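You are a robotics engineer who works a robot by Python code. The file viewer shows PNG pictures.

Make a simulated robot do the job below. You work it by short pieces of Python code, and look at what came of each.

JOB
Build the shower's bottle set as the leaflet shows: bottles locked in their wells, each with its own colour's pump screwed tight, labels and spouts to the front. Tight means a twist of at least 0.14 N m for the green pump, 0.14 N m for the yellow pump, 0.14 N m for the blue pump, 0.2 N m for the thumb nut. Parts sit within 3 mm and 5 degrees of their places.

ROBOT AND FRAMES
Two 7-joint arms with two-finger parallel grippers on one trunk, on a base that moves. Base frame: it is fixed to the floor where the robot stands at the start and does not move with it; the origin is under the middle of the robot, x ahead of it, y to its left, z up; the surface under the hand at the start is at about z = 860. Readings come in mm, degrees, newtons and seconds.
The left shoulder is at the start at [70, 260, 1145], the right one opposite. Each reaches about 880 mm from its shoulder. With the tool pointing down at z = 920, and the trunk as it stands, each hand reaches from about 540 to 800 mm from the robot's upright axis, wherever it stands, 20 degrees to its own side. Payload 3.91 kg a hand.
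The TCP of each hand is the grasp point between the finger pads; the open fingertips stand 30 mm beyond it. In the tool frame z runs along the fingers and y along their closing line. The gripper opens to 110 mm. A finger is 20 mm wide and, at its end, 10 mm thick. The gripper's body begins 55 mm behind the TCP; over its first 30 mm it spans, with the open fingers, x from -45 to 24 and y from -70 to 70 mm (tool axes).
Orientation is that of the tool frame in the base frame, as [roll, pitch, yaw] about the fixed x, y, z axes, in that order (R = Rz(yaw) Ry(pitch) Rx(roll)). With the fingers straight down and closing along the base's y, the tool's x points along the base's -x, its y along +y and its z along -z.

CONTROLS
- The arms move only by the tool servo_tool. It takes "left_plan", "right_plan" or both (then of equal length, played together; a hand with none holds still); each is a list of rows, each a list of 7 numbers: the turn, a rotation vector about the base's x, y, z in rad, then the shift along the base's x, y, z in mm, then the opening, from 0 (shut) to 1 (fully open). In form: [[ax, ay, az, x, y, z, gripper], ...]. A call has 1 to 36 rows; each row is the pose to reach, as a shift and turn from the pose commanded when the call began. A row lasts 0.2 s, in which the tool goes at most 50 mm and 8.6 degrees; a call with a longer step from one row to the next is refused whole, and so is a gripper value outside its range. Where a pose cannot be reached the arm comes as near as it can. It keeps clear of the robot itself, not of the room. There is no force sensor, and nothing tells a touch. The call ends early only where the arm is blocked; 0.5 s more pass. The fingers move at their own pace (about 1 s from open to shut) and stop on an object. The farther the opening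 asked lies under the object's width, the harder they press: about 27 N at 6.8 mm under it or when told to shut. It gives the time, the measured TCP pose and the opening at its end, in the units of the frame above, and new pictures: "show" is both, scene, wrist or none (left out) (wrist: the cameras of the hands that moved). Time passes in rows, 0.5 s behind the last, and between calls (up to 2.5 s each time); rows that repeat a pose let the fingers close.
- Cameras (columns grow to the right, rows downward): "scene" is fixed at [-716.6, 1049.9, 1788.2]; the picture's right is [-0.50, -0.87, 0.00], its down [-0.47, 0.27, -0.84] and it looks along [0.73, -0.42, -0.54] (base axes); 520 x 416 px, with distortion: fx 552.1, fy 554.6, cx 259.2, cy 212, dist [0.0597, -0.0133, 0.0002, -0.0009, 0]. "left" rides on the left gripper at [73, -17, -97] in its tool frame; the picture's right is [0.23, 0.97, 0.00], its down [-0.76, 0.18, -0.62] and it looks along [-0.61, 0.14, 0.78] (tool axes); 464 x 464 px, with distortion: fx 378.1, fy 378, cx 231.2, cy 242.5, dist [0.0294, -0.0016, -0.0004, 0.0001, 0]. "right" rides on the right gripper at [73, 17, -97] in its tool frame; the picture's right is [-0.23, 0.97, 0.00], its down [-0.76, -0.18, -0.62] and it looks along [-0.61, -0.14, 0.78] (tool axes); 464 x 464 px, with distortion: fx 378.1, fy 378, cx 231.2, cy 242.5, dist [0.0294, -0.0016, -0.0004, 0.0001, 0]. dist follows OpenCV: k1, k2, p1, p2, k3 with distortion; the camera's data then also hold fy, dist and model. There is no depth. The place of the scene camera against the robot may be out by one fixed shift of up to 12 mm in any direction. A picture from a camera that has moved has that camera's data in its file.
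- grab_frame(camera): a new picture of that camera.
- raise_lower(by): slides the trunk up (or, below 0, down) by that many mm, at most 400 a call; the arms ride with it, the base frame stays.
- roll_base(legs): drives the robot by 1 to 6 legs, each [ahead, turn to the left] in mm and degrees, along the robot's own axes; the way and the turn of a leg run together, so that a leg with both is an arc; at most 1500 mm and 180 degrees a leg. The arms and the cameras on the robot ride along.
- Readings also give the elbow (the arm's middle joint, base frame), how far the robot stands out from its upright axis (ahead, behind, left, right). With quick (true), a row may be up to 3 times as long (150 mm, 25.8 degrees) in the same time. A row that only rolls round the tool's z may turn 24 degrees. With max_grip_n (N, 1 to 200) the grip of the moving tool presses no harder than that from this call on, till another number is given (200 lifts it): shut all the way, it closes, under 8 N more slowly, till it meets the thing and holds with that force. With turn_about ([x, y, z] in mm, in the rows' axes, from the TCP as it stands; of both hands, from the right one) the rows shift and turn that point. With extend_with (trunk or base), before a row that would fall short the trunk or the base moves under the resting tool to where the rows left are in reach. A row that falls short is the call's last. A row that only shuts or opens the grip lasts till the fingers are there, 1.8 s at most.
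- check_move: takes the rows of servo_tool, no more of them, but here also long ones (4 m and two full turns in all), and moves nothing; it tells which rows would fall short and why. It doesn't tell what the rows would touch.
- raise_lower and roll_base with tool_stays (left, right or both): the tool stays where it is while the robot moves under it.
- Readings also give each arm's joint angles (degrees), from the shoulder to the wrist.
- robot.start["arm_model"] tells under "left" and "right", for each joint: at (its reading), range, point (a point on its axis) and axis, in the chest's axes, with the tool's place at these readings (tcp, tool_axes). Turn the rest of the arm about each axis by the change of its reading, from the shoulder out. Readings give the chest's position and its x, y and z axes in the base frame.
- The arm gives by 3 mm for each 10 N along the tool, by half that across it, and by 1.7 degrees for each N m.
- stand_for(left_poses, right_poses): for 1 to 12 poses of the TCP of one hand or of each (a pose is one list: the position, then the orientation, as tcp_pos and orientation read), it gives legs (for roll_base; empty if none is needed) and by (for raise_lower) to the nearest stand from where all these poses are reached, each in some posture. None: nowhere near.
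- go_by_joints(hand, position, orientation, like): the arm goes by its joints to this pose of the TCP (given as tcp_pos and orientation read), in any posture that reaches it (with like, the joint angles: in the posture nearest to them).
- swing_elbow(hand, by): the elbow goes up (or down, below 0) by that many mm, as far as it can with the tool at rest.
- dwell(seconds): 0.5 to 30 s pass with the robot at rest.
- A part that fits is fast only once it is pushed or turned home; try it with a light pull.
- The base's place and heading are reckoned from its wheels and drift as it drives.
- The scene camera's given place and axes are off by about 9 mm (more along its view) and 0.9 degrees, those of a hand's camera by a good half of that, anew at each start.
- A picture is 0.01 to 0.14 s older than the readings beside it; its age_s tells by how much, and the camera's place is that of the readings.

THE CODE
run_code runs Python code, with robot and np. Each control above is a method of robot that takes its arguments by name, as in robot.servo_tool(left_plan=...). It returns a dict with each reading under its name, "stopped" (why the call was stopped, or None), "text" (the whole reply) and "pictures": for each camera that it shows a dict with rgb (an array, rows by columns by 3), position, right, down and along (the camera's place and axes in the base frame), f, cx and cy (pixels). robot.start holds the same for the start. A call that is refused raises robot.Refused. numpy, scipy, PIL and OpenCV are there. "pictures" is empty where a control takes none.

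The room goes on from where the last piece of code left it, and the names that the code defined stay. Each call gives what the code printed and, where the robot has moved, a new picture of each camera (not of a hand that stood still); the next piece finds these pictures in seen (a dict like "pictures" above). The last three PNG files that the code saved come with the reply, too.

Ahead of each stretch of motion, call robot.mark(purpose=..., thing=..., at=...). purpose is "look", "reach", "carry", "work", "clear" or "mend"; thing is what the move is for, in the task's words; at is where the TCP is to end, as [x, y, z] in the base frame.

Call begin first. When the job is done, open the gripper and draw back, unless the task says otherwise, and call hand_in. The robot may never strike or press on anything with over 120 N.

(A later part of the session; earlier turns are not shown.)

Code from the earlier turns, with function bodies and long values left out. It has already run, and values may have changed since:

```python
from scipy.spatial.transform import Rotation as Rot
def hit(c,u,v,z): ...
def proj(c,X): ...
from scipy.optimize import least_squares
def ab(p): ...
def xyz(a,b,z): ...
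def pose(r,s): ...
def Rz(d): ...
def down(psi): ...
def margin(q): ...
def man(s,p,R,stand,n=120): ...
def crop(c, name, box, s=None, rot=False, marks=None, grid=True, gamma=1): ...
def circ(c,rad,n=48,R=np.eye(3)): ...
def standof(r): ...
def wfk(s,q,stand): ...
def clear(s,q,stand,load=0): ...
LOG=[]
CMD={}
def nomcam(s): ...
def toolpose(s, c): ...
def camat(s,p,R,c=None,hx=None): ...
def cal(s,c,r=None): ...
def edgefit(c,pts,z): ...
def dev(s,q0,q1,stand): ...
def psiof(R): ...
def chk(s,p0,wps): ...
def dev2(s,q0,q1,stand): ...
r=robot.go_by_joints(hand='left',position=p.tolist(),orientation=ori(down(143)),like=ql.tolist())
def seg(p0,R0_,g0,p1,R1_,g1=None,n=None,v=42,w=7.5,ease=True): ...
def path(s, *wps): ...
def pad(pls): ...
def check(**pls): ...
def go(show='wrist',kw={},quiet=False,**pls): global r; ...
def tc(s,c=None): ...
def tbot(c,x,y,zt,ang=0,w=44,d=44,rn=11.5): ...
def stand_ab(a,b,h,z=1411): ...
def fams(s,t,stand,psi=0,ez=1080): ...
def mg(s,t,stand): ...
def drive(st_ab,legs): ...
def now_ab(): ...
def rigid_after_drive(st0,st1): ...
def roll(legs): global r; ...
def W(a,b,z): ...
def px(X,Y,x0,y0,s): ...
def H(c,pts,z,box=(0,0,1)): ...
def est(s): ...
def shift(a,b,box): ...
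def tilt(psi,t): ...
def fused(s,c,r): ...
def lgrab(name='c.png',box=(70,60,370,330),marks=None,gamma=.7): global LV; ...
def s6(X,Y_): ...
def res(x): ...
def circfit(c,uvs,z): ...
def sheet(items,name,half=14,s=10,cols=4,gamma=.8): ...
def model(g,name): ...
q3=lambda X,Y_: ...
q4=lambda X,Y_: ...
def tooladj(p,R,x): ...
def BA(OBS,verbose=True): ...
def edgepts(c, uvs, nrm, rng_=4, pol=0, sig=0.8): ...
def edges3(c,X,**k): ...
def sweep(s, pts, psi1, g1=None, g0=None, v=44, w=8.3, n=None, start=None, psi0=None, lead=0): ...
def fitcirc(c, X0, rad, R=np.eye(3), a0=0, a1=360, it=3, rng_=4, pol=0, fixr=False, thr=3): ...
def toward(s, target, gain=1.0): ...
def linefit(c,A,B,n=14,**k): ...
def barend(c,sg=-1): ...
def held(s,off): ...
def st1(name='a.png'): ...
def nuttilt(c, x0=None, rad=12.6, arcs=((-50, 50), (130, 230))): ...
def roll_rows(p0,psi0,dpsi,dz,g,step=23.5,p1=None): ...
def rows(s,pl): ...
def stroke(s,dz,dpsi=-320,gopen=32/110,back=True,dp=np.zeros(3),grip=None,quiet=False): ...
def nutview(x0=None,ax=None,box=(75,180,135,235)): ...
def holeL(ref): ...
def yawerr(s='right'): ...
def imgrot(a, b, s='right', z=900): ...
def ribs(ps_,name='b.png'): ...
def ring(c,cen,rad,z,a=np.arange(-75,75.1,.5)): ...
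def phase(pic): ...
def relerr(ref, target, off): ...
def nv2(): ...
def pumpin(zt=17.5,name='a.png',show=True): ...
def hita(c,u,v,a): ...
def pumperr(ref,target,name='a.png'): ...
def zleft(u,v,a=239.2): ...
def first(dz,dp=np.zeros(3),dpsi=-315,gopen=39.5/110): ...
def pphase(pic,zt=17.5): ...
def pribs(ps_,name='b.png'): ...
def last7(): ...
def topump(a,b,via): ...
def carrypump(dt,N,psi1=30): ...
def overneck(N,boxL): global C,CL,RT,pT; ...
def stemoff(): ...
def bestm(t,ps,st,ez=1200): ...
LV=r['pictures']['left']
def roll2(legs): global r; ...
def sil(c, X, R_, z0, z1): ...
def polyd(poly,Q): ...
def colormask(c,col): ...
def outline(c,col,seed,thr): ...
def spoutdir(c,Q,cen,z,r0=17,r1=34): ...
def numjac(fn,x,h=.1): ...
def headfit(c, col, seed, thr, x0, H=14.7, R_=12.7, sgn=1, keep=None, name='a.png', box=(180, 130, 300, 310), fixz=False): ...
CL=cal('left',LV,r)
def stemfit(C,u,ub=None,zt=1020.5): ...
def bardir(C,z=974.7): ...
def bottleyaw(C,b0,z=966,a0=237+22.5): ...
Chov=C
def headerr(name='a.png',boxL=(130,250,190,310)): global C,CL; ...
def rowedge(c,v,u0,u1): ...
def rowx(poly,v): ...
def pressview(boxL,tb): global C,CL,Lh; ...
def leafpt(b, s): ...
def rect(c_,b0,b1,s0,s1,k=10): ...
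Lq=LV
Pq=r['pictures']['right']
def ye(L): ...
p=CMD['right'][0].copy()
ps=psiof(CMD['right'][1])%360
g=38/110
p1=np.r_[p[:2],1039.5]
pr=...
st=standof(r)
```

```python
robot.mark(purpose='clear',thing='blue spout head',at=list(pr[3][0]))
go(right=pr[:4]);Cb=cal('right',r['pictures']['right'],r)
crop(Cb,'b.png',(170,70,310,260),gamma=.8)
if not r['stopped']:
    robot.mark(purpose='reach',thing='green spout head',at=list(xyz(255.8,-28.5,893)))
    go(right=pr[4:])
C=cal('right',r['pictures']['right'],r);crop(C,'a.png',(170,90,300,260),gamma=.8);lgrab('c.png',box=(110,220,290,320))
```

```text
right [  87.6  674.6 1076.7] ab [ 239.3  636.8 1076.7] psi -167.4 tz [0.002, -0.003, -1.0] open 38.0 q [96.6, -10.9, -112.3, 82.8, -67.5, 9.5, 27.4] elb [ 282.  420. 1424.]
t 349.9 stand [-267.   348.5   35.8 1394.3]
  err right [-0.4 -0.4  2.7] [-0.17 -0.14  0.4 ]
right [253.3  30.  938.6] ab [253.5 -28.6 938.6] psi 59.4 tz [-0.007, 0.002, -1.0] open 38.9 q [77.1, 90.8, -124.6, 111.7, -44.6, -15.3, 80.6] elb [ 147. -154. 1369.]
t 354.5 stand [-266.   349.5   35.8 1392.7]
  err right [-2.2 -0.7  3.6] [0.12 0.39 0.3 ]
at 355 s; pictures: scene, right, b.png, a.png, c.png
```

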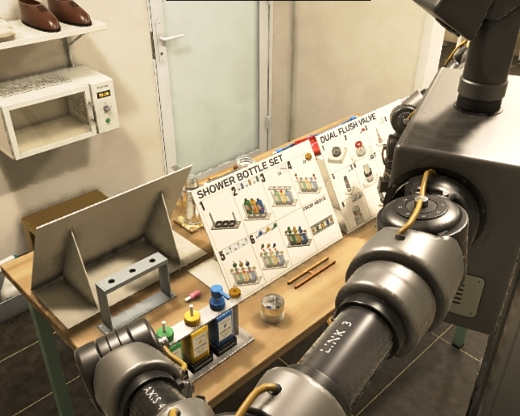

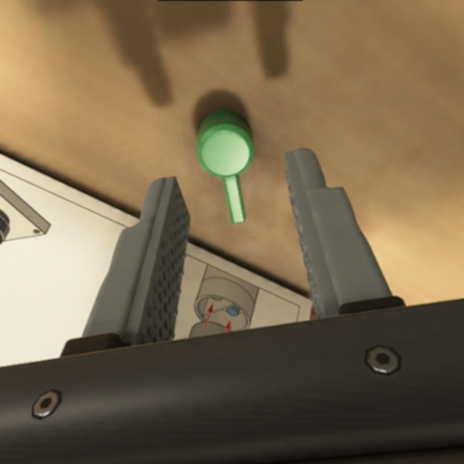

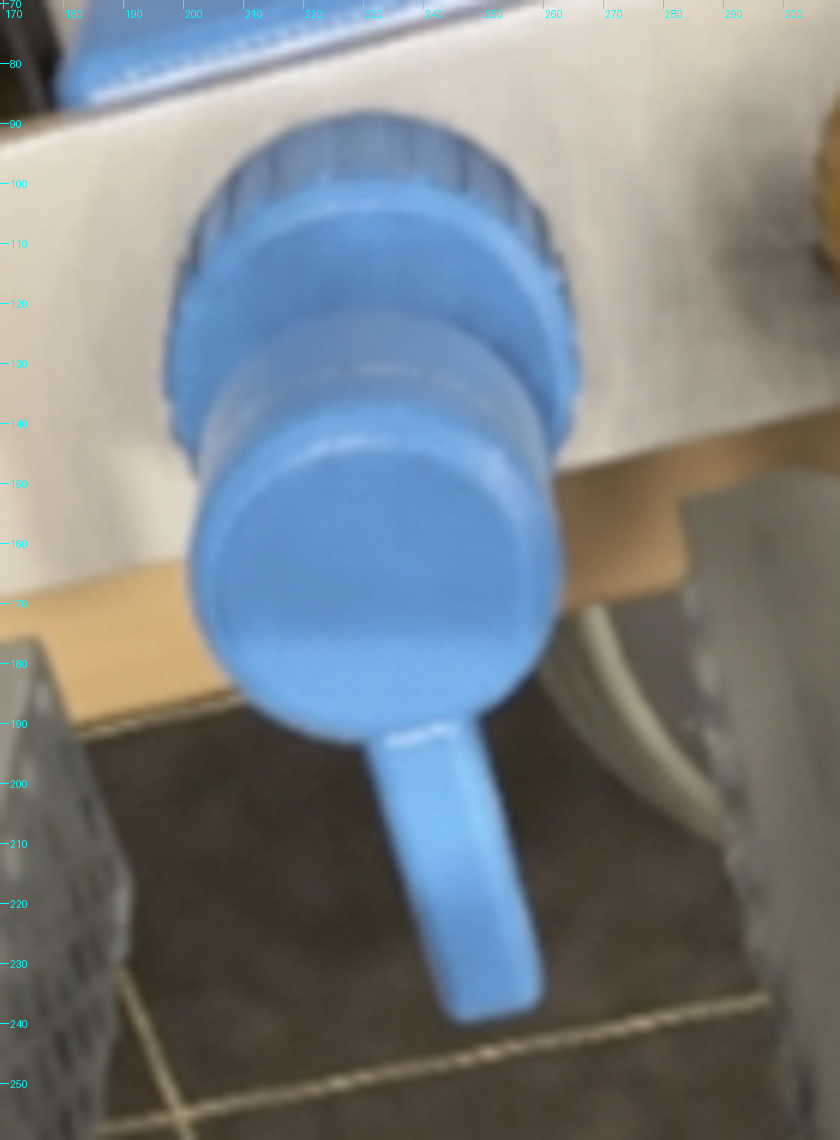

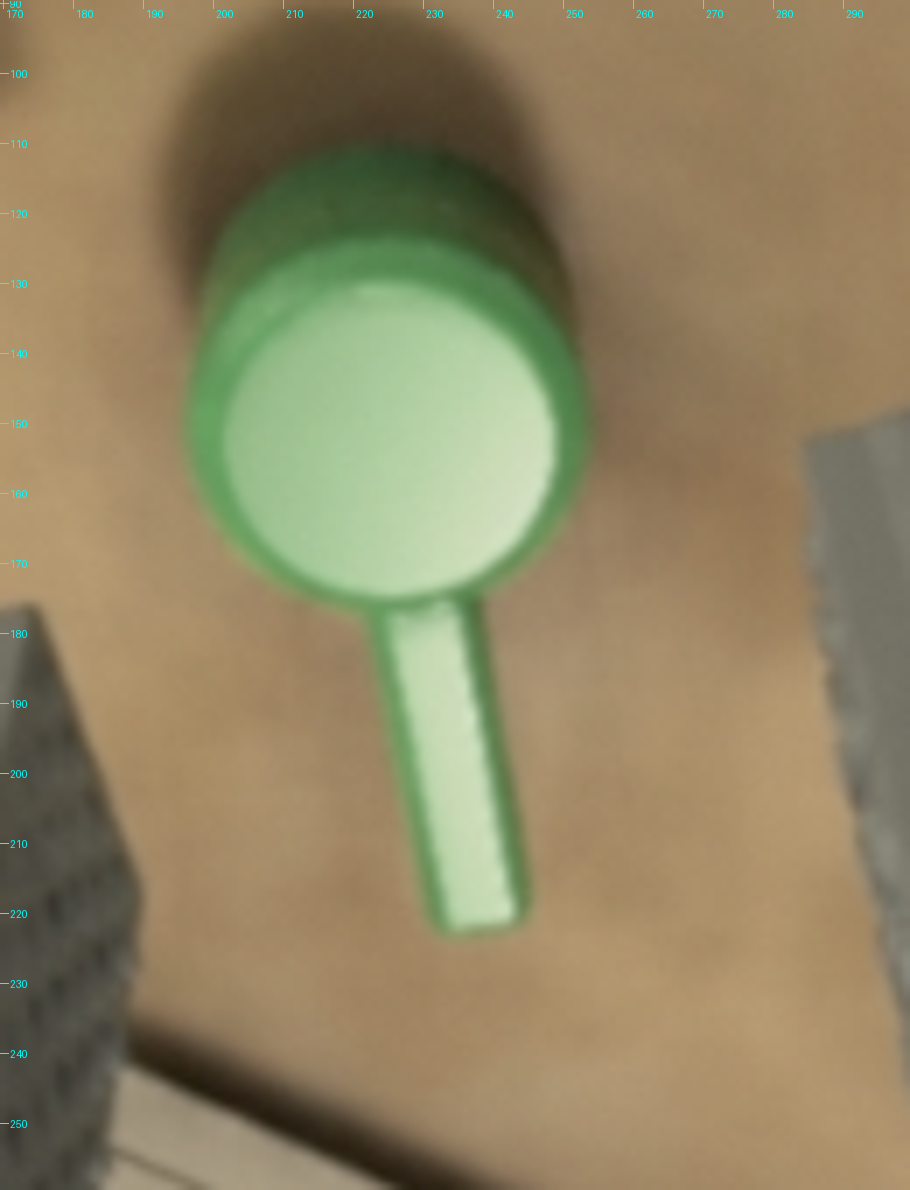

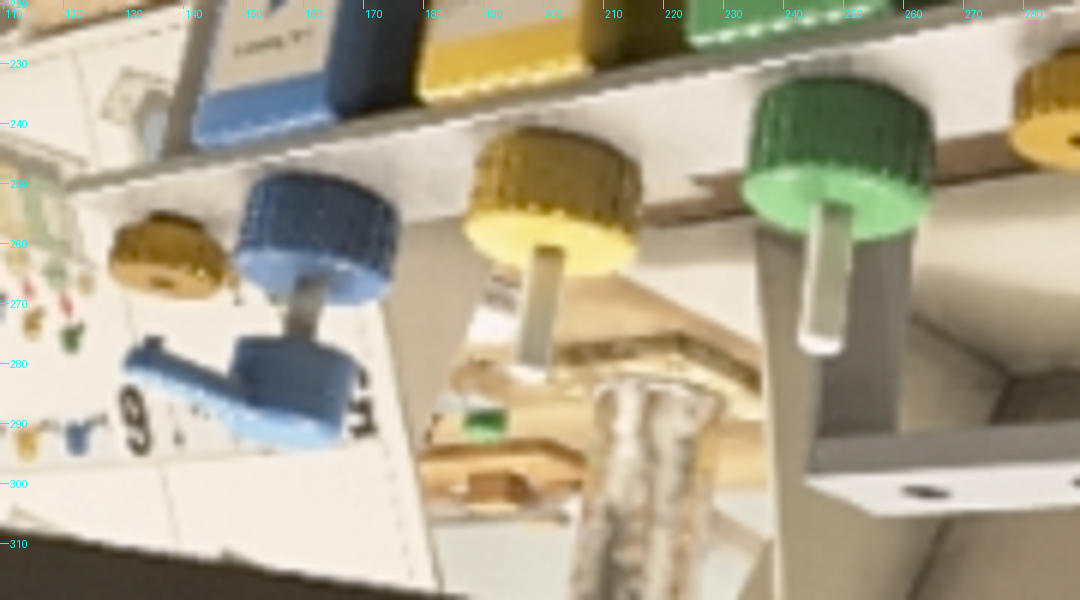

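```python
Qb=outline(Cb,'blue',(231,165),.05)[::4];ob_=fitcirc(Cb,hit(Cb,231.5,166,1026),12.4,rng_=3,a0=193-100,a1=193+100);print(ab(ob_[0]),ob_[1:])
Qs=Qb[Qb[:,1]>196];print('blue spout (base)',spoutdir(Cb,Qs,ob_[0],1022),'bar',bardir(Cb))
cm=colormask(C,'green');print(cm[150,225],cm[115,225],cm[150,190],cm[100,225],cm[200,233],cm[150,245])
X0=hit(C,225,150,875);hg=headfit(C,'green',(225,145),-.015,[X0[0],X0[1],860.5],fixz=True,box=(185,95,275,235));print(hg,ab(hg[0]))
```

```text
[ 236.61  637.4  1026.  ] (np.float64(12.92), 0.06, 59)
blue spout (base) (np.float64(-166.7), [[-167.1, 4.9], [-165.0, -4.9]], np.float64(43.2)) bar [(np.float64(217.6), np.float64(0.32), 0.33), (np.float64(257.1), np.float64(0.16), 0.06)]
0.07228915662650602 0.17886178861788618 -0.0847953216374269 -0.10457516339869281 0.03914590747330961 0.035211267605633804
(array([256.12,  27.77, 860.5 ]), 102, 0.54, (np.float64(56.2), [[55.6, 4.2], [56.0, -4.1]], np.float64(41.2))) [255.69 -31.45 860.5 ]
at 355 s; pictures: a.png
```

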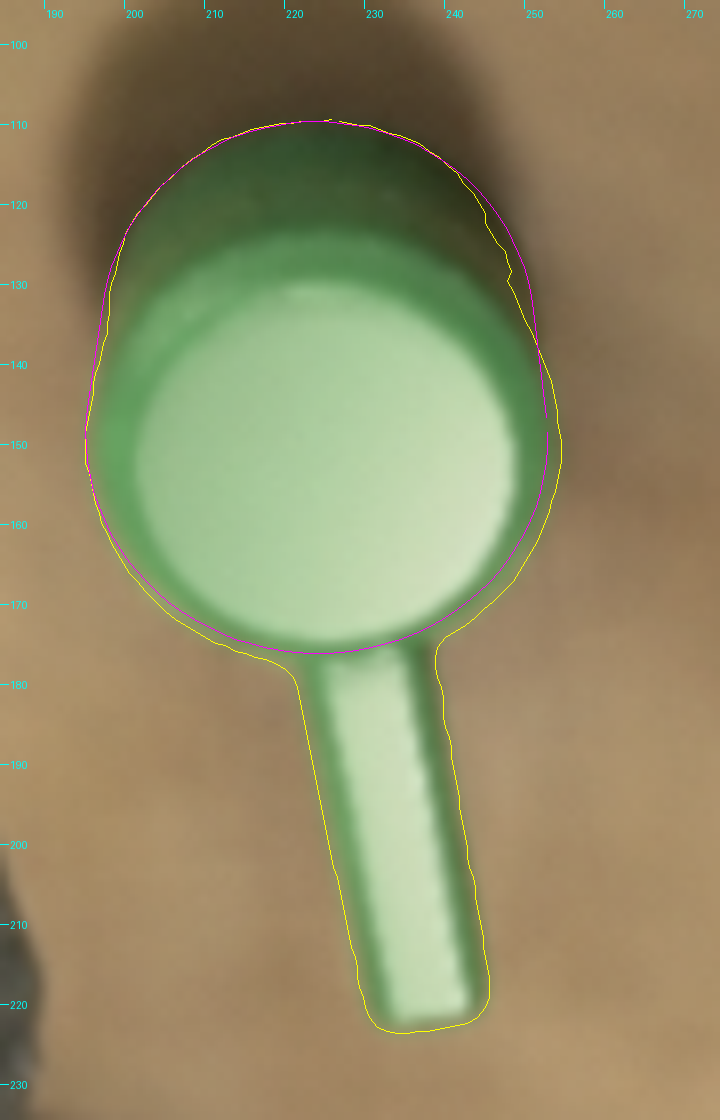

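```python
t2=np.r_[hg[0][:2],893.]+xyz(-.1,.3,0);t=toward('right',t2);t=t2+(t-t2)*[.7,.7,.6];print(t-t2)
go(right=path('right',dict(p=np.r_[t[:2],917],R=down(55.2),n=2,g=38/110),dict(p=t,n=3)))
c=tc('right',r['pictures']['right'])
print(headfit(c,'green',(235,200),0,[0,0,est('right')[2]-860.5],sgn=-1,fixz=True))
```

```text
[ 1.78  0.54 -1.93]
right [255.6  28.4 894.2] ab [255.3 -30.7 894.2] psi 55.7 tz [-0.003, 0.004, -1.0] open 38.9 q [70.5, 84.6, -128.2, 105.4, -33.7, -14.4, 83.7] elb [ 178. -139. 1353.]
t 355.8 stand [-265.7  349.3   35.8 1392.7]
  err right [-2.1 -0.2  3.1] [0.25 0.19 0.5 ]
(array([ 0.26, -0.56, 33.52]), 141, 0.51, (np.float64(-179.8), [[-180.4, 3.8], [-180.2, -4.1]], np.float64(41.2)))
at 356 s; pictures: scene, right, a.png
```

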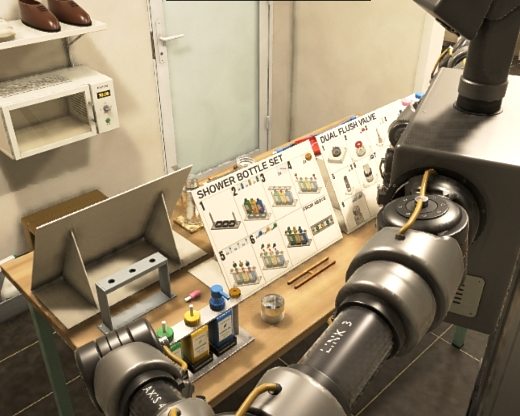

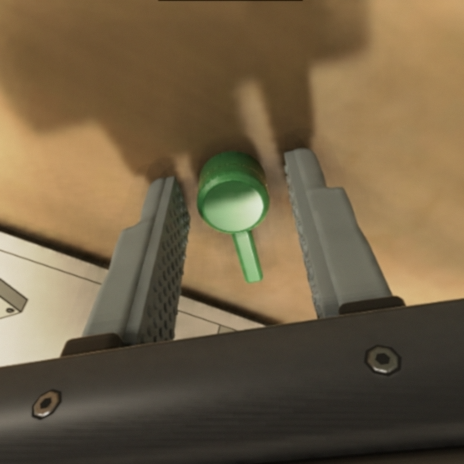

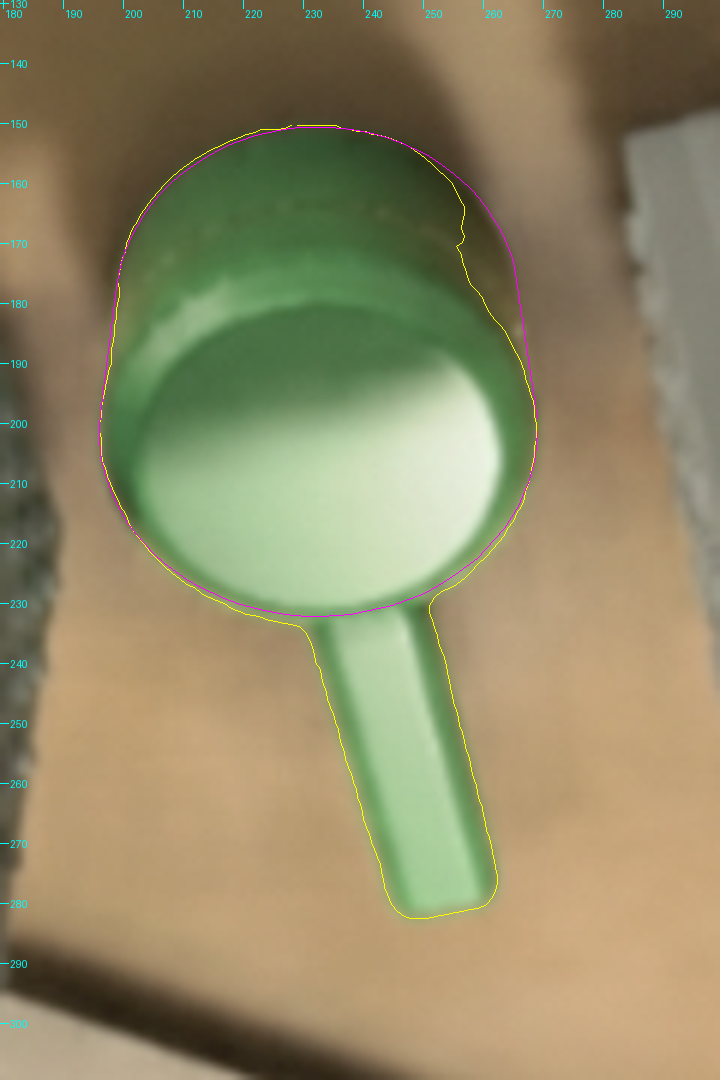

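```python
p=CMD['right'][0].copy();ps=psiof(CMD['right'][1]);A0=now_ab();legs=[[175,0],[0,30.4]];B0=drive(A0,legs)[-1];print(A0,B0)
rel=Rz(-B0[2])[:2,:2]@(np.array([237.,771.8])-B0[:2]);ride=np.array(A0[:2])+Rz(A0[2])[:2,:2]@rel;print(ride)
pr=[(p,down(ps),0)]+sweep('right',[p+[0,0,25],xyz(268,140,975),xyz(296,340,1045),xyz(262,460,1086),xyz(*ride,1092)],192.4-30.4,g0=0,lead=1)
print(len(pr),check(right=pr))
robot.mark(purpose='carry',thing='green spout head onto the green pump stem',at=list(xyz(237,771.8,1043)))
go(right=pr)
c=tc('right',r['pictures']['right']);print(headfit(c,'green',(235,200),0.01,[0,0,33.4],sgn=-1,fixz=True))
q=np.array(r['right_joint angles']);print([clear('right',q,stand_ab(*x,standof(r)[3])) for x in drive(A0,legs)[::3]])
```

```text
(np.float64(-178.9169555637466), np.float64(400.7439369619961), np.float64(22.63274987985484)) [-17.39 468.09  53.03]
[194.19 533.97]
21 every row is in reach
right [  65.   564.9 1093.9] ab [ 192.3  535.1 1093.9] psi 162.3 tz [-0.008, -0.007, -1.0] open 25.4 q [99.5, 0.0, -110.4, 113.5, -67.4, 1.3, 75.6] elb [ 320.  359. 1449.]
t 360.9 stand [-265.9  350.3   35.8 1398.4]
  err right [-2.1  0.7  1.9] [-0.38  0.44  0.3 ]
(array([ 0.07, -0.34, 33.4 ]), 125, 0.59, (np.float64(178.1), [[180.0, 3.8], [180.3, -4.8]], np.float64(41.6)))
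[(152, 'f1', 'glass'), (146, 'f1', 'glass'), (114, 'cam', 'l1'), (81, 'cam', 'l1'), (91, 'f2', 'rack'), (128, 'f2', 'rack'), (175, 'f2', 'rack')]
at 361 s; pictures: scene, right, a.png
```

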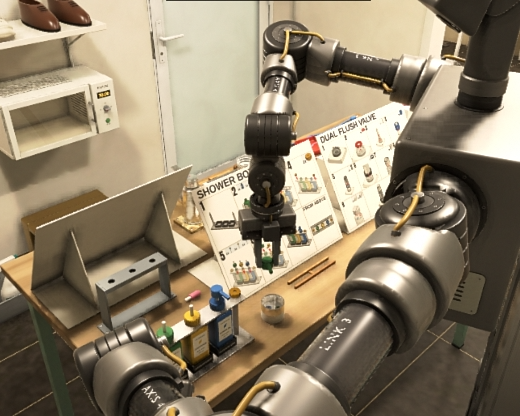

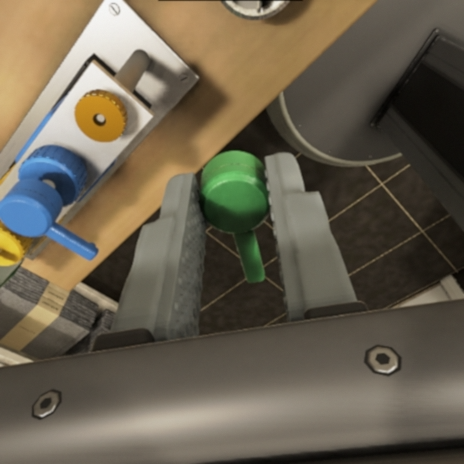

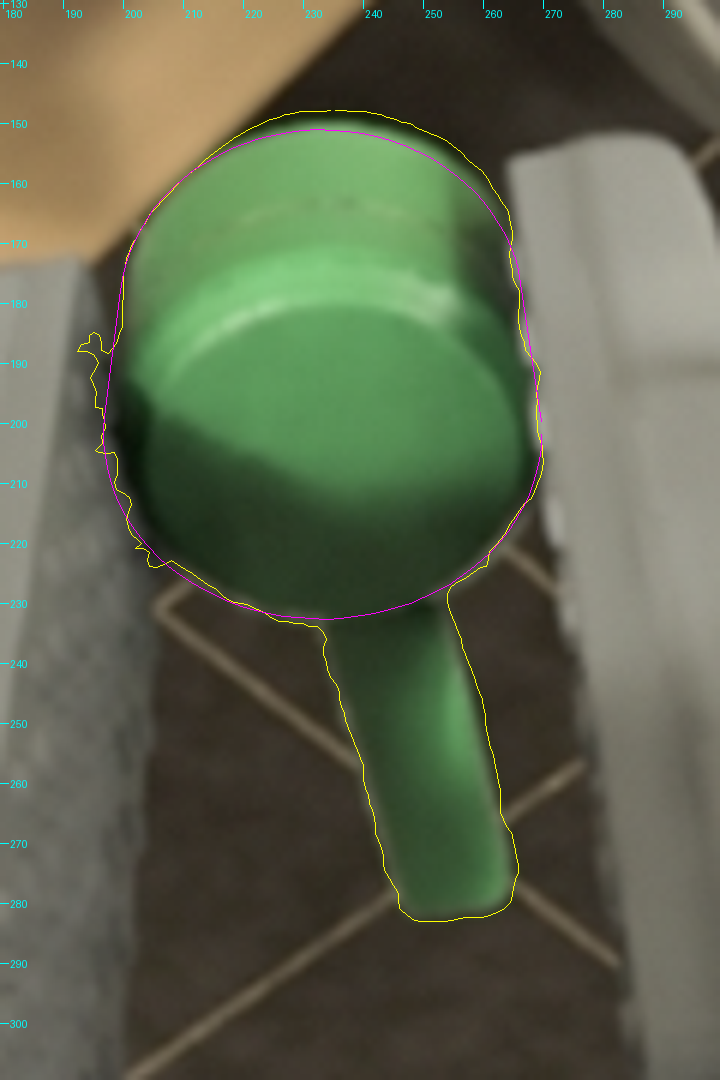

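```python
roll(legs);print(r['stopped'])
r2=robot.grab_frame(camera='right');print(r2.keys())
r['pictures']['right']=r2['pictures']['right']
c=tc('right',r['pictures']['right']);C=cal('right',r['pictures']['right'],r)
crop(C,'a.png',(150,60,330,300),gamma=.8,marks=[proj(C,xyz(237,771.8,1021))]);lgrab('c.png',box=(0,180,250,340))
```

```text
left [-325.3  968.  1088.6] ab [ -95.7 1016.7 1088.6] psi -4.0 tz [0.5, -0.037, -0.865] open 109.9 q [76.7, 83.6, -92.7, 121.4, -52.1, 7.4, 56.2] elb [-431.  966. 1378.]
right [  57.2  807.6 1093.6] ab [ 240.1  773.2 1093.6] psi -167.0 tz [0.002, -0.009, -1.0] open 25.4 q [99.6, -0.2, -110.5, 113.4, -67.6, 1.5, 75.2] elb [ 436.  686. 1449.]
t 364.1 stand [-119.   454.7   66.2 1397.1]
ab [-12.  469.9  53. ]
  err right [-3.3  0.1  1.6] [-0.49 -0.11  0.68]
  err left [-4.3 -2.7 -1.4] [-0.09 -0.09  0.43]
None
dict_keys(['stopped', 'text', 'taken', 'pictures'])
at 364 s; pictures: scene, right, left, a.png, c.png
```

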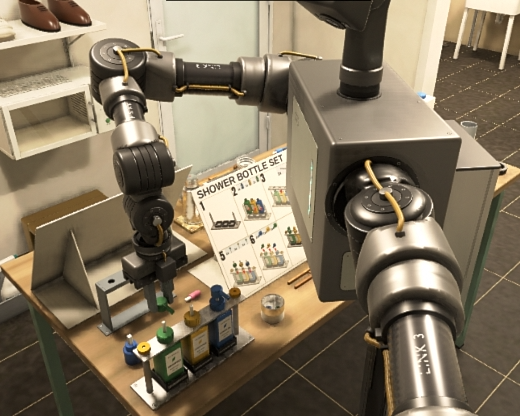

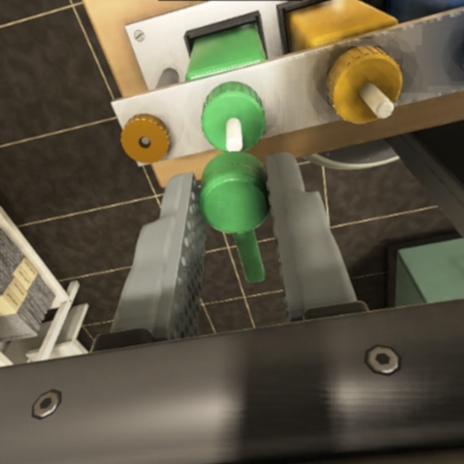

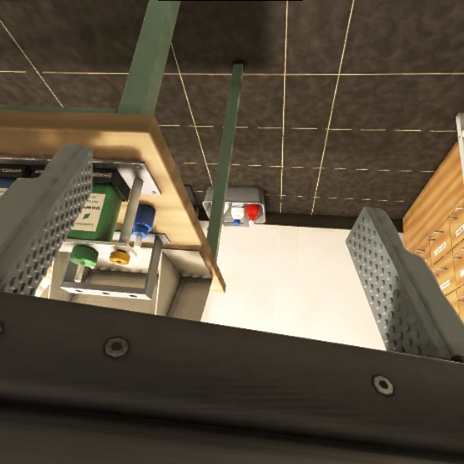

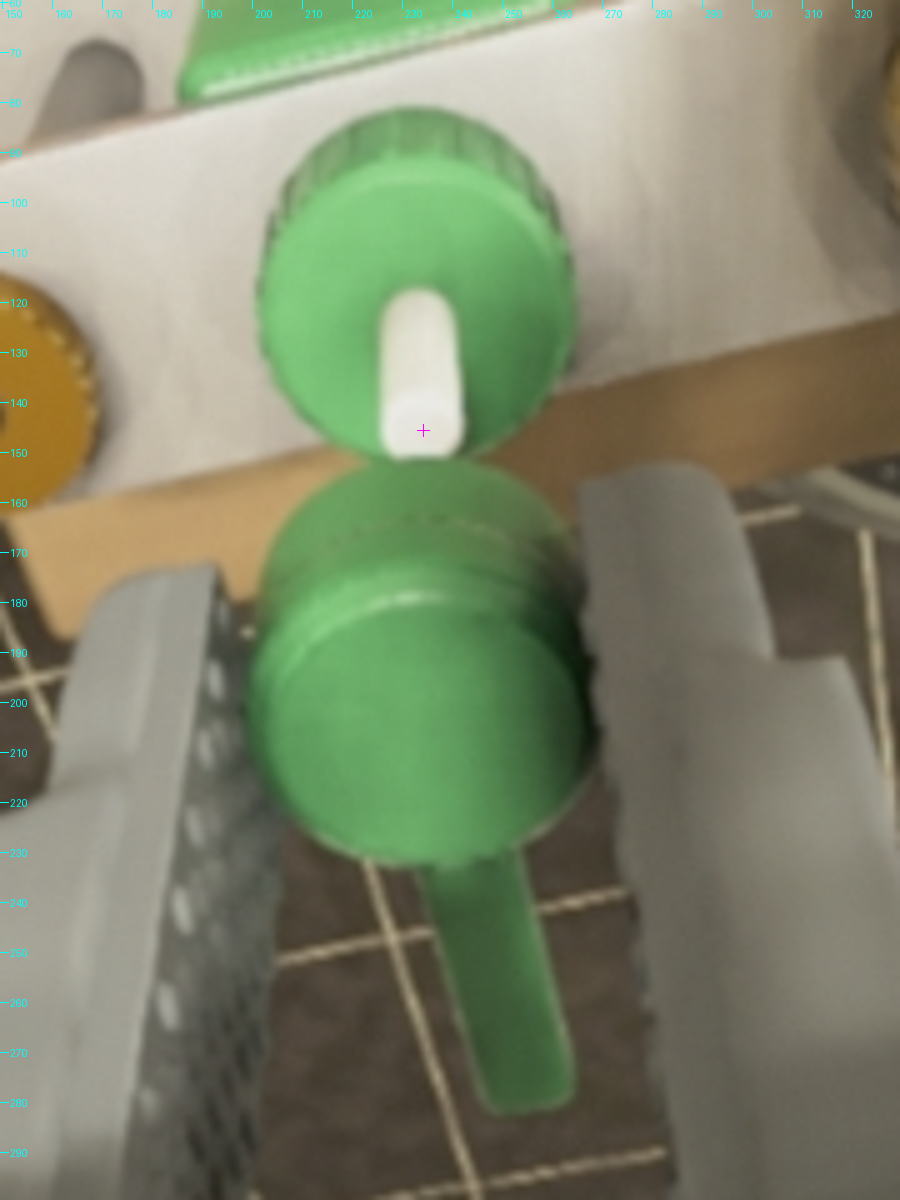

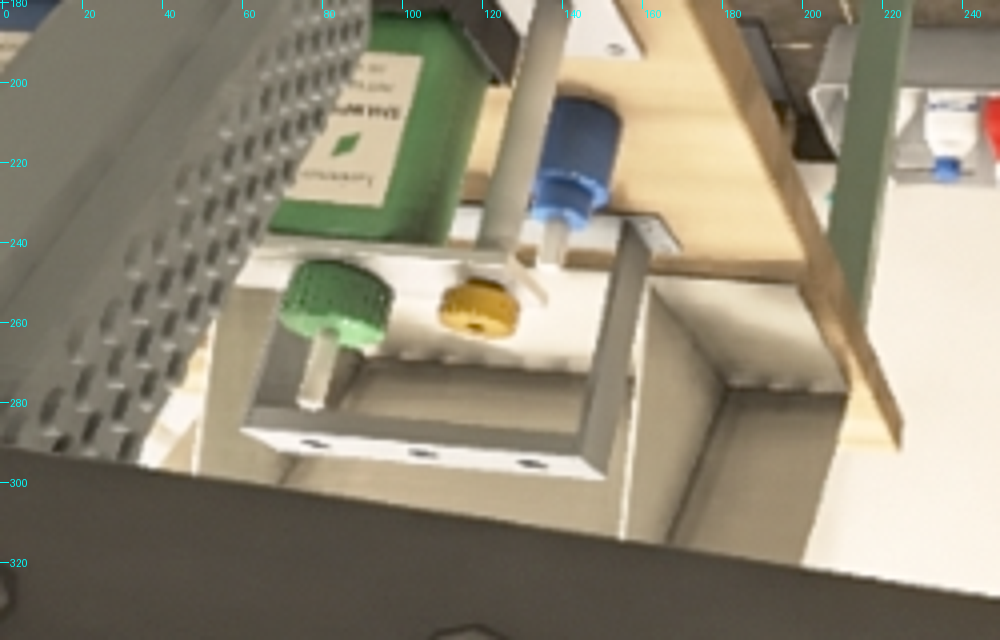

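```python
def stemmeas(C,ut,ub,zt=1021.1):
    ps=psiof(CMD['right'][1])
    ot=fitcirc(C,hit(C,*ut,zt),3.8,rng_=3,a0=ps+35,a1=ps+100,fixr=True);ot2=fitcirc(C,hit(C,*ut,zt),3.8,rng_=3,a0=ps-100,a1=ps-35,fixr=True)
    ob=fitcirc(C,hit(C,*ub,zt-26),3.7,rng_=3,a0=ps+95,a1=ps+265)
    oc=fitcirc(C,np.r_[ob[0][:2],zt-27.3],16.5,rng_=3,a0=ps+35,a1=ps+325)
    print([(ab(o[0]).round(2),o[1:]) for o in(ot,ot2,ob,oc)]);return ot,ob,oc
def bardir2(C,a0,b0,b1,z=974.7):
    out=[]
    for a in(a0-19.7,a0+19.7):
        Pn=np.array([xyz(a,b,z) for b in np.linspace(b0,b1,80)]);uv=proj(C,Pn);k=(uv[:,0]>5)&(uv[:,0]<458)&(uv[:,1]>5)
        e,s_=edges3(C,Pn[k],rng_=6);W=np.array([ab(hit(C,*q,z)) for q in e[s_>3]]);m=(b0+b1)/2
        f=least_squares(lambda x:W[:,0]-x[0]-x[1]*(W[:,1]-m),[np.median(W[:,0]),0],loss='cauchy',f_scale=.2);out.append((f.x[0].round(1),round(-np.degrees(f.x[1]),2),round(float(np.median(abs(f.fun))),2)))
    return out
ot,ob,oc=stemmeas(C,(234,144),(233.2,124));print(bardir2(C,237.5,660,835))
print('blue case',ab(np.array(fused('right',LOG[-1][1],LOG[-1][2])[0])));ot_,ob_,oc_=stemmeas(Chov,(229.5,139.3),(229.3,118.5))
crop(C,'a.png',(190,70,280,170),gamma=.8,marks=[proj(C,circ(o[0],o[1])) for o in(ot,ob,oc)])
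```

```text
[(array([ 237.6 ,  771.81, 1021.1 ]), (3.8, 0.04, 60)), (array([ 237.5 ,  771.91, 1021.1 ]), (3.8, 0.08, 60)), (array([236.86, 771.93, 995.1 ]), (np.float64(3.62), 0.01, 60)), (array([236.86, 772.06, 993.8 ]), (np.float64(16.39), 0.18, 53))]
[(np.float64(217.6), np.float64(0.05), 0.13), (np.float64(257.6), np.float64(0.59), 0.3)]
blue case [ 191.75  535.   1093.24]
[(array([ 237.46,  636.71, 1021.1 ]), (3.8, 0.04, 60)), (array([ 237.36,  636.81, 1021.1 ]), (3.8, 0.04, 60)), (array([236.64, 636.91, 995.1 ]), (np.float64(3.78), 0.05, 60)), (array([236.86, 636.94, 993.8 ]), (np.float64(16.51), 0.17, 56))]
at 364 s; pictures: a.png
```

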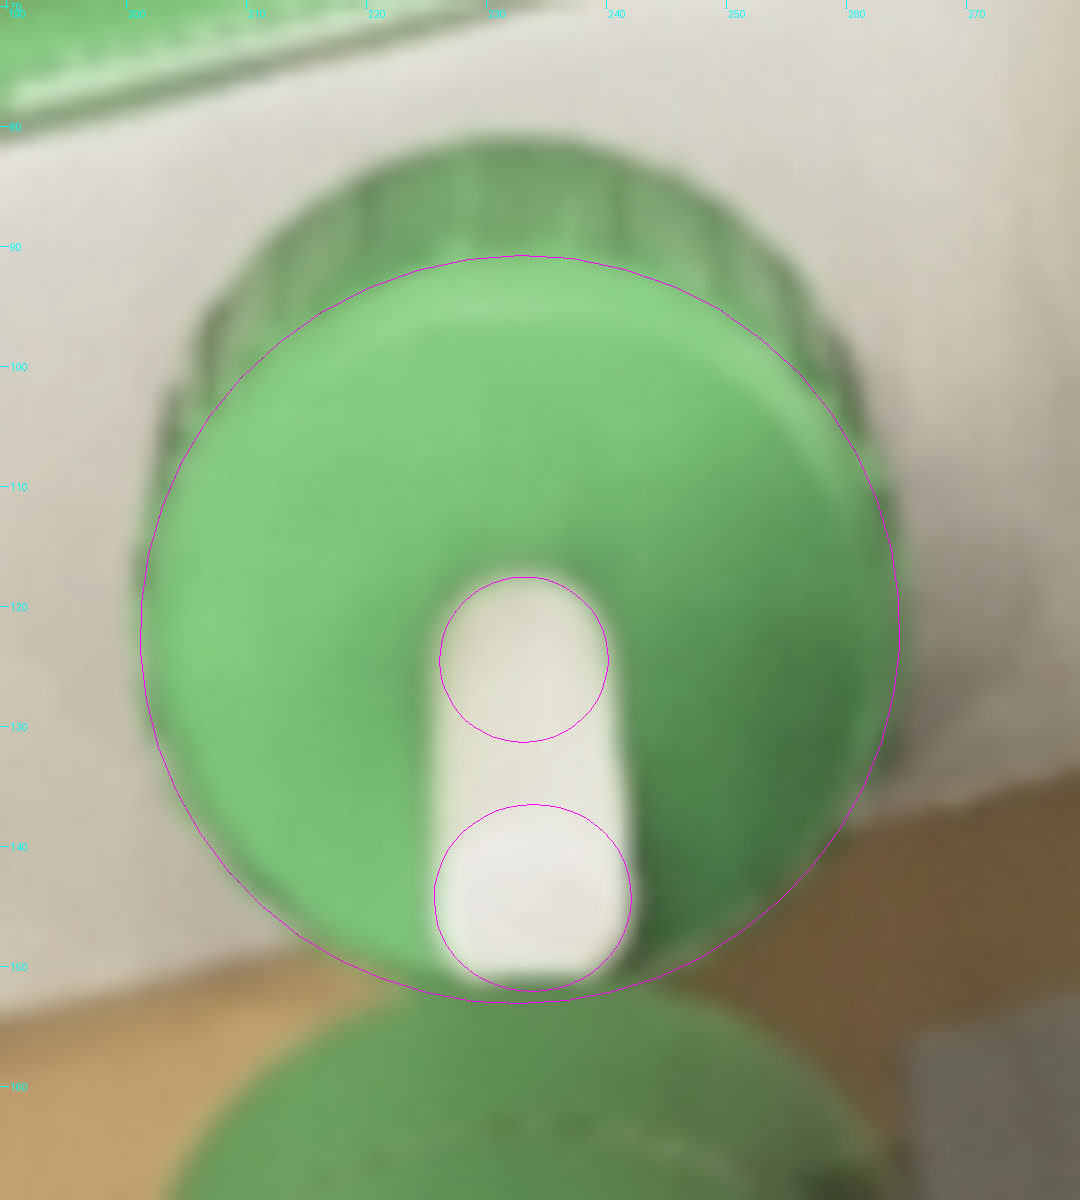

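```python
STEM=xyz(237.5,771.85,1021.1);COL=oc[0].copy();BASE=ob[0].copy();HB=np.array([.2,0,33.4])
h=held('right',HB);print(ab(h-STEM));t=CMD['right'][0]+(STEM+xyz(.5,0,0)-h)*[.85,.85,0];t[2]=1057;print(t-CMD['right'][0])
go(right=path('right',dict(p=t,R=down(192.1),n=4)))
eH=headerr(boxL=(45,245,110,310))
def sideov(boxL):
    h=held('right',HB);crop(CL,'c.png',boxL,gamma=.9,marks=[sil(CL,STEM,3.7,995,1021),sil(CL,h,12.6,h[2],h[2]+15),sil(CL,STEM,16.2,977,994)])
sideov((45,240,110,305))
```

```text
[ 2.44  0.11 38.76]
[ -1.58  -0.46 -35.  ]
right [  55.3  805.9 1060. ] ab [ 237.9  772.  1060. ] psi -167.0 tz [0.004, -0.008, -1.0] open 25.4 q [95.4, -1.3, -113.1, 110.7, -66.6, -2.4, 73.4] elb [ 435.  689. 1419.]
t 365.4 stand [-119.6  454.4   66.1 1396.8]
  err right [-3.6 -1.1  3. ] [-0.47 -0.21  0.9 ]
base shift [ 0.19 -0.01  0.  ] (3.8, 0.01, 60) held-stem raw [0.45 0.12 4.17] tied [0.27 0.13 4.17]
at 365 s; pictures: scene, right, a.png, c.png
```

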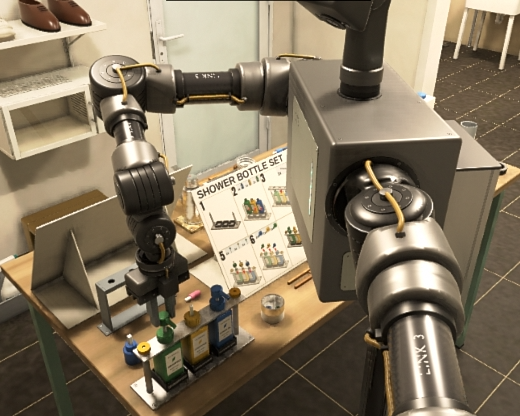

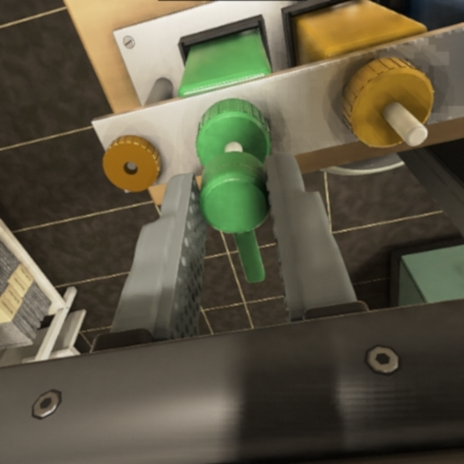

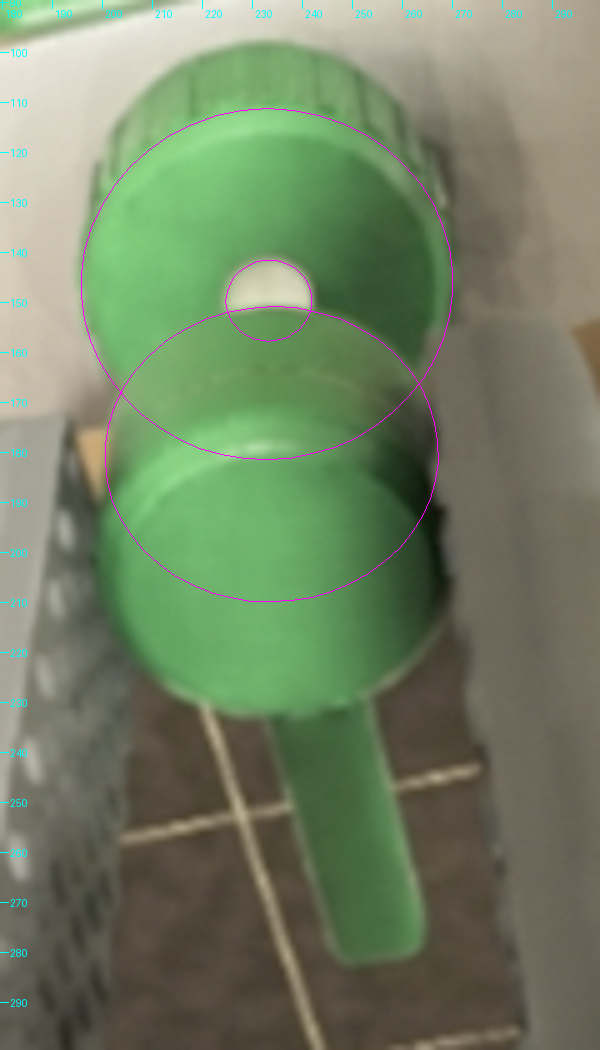

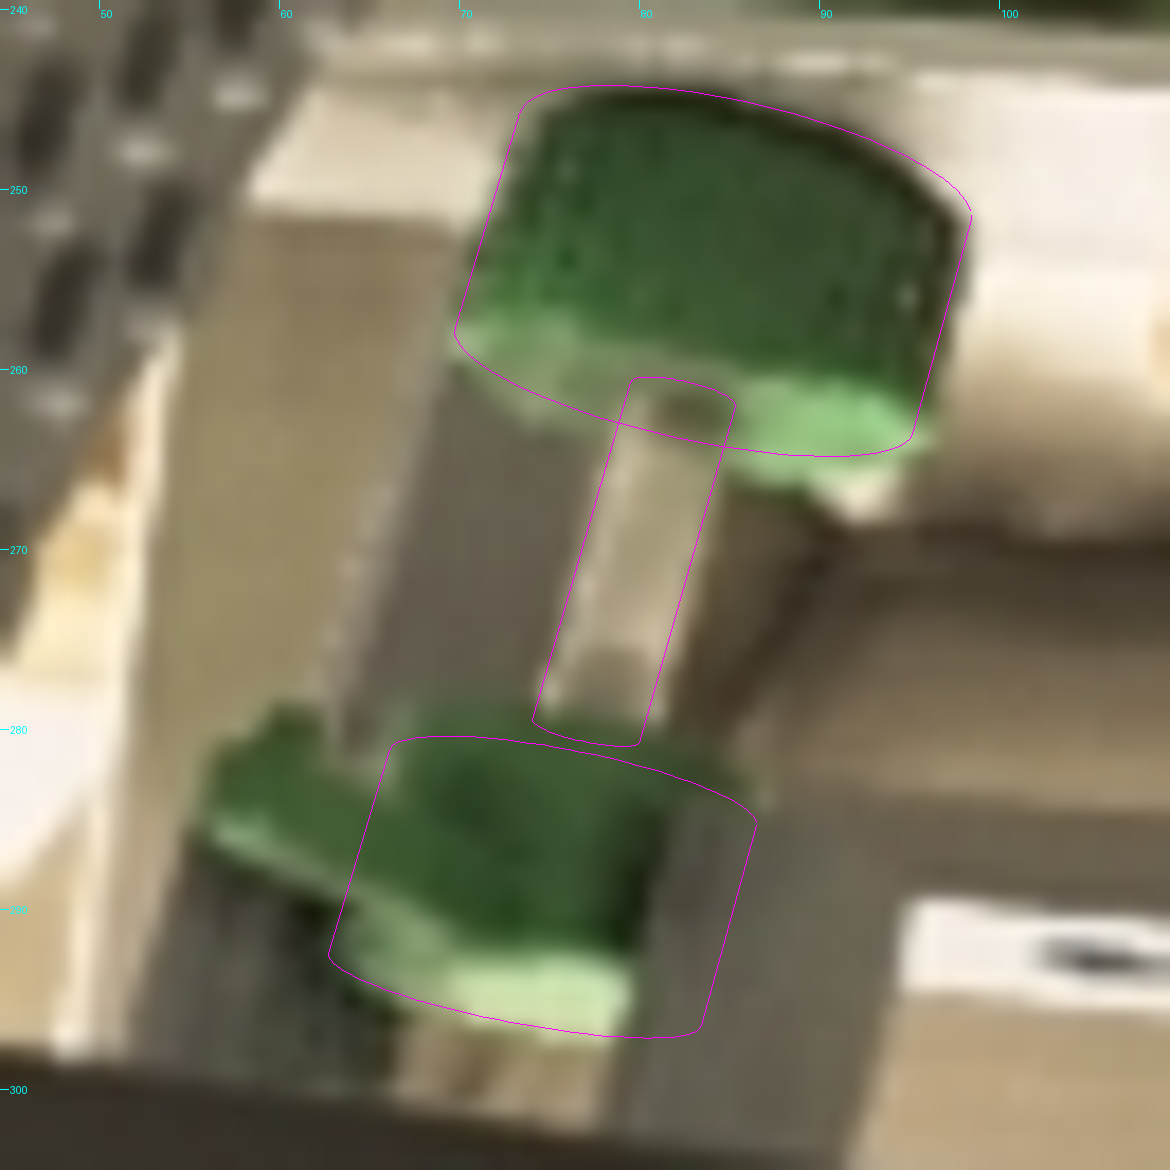

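```python
p=CMD['right'][0].copy();d_=xyz(.3,-.1,0);Lh=LV;Ph=r['pictures']['right'];z0=held('right',HB)[2]
go(right=path('right',dict(p=p+d_+[0,0,-9],n=3)))
P_=r['pictures']['right'];s1=shift(Ph,P_,(238,250,272,288));lgrab(None);s2=shift(Lh,LV,(66,284,84,299));z1=held('right',HB)[2];print(s1,s2,z0,z1)
if abs(s1[1])<1 and abs(s1[0])<1 and z0-z1>5:
    robot.mark(purpose='work',thing='press the green spout head home',at=list(xyz(237.5,771.8,1045)))
    p=CMD['right'][0].copy();go(right=path('right',dict(p=np.r_[p[:2],1035.5],n=5)))
pressview((45,240,110,305),(66,284,84,299));sideov((45,240,110,305))
```

```text
right [  55.6  806.1 1052.7] ab [ 238.2  772.1 1052.7] psi -167.1 tz [0.003, -0.006, -1.0] open 25.4 q [94.6, -1.3, -113.6, 110.2, -66.4, -3.2, 73.0] elb [ 437.  692. 1416.]
t 366.3 stand [-121.7  454.    66.1 1397.4]
  err right [-3.6 -0.9  4.7] [-0.37 -0.18  0.8 ]
(0.25, 0.25, 0.98) (1.5, -4.5, 0.97) 1025.2730894738684 1018.8863753483779
right [  54.9  806.1 1045.1] ab [ 237.5  772.3 1045.1] psi -167.1 tz [0.005, -0.006, -1.0] open 25.1 q [93.6, -1.3, -114.1, 109.4, -66.1, -4.0, 72.1] elb [ 438.  695. 1408.]
t 367.6 stand [-121.6  453.9   66.1 1397.8]
  err right [-4.3 -0.9  9.6] [-0.35 -0.28  0.8 ]
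side (3.75, -8.25, 0.87) in hand (1.5, 2.75, 0.97) (0.75, 2.75, 0.91) held z 1011.3
at 368 s; pictures: scene, right, a.png, c.png
```

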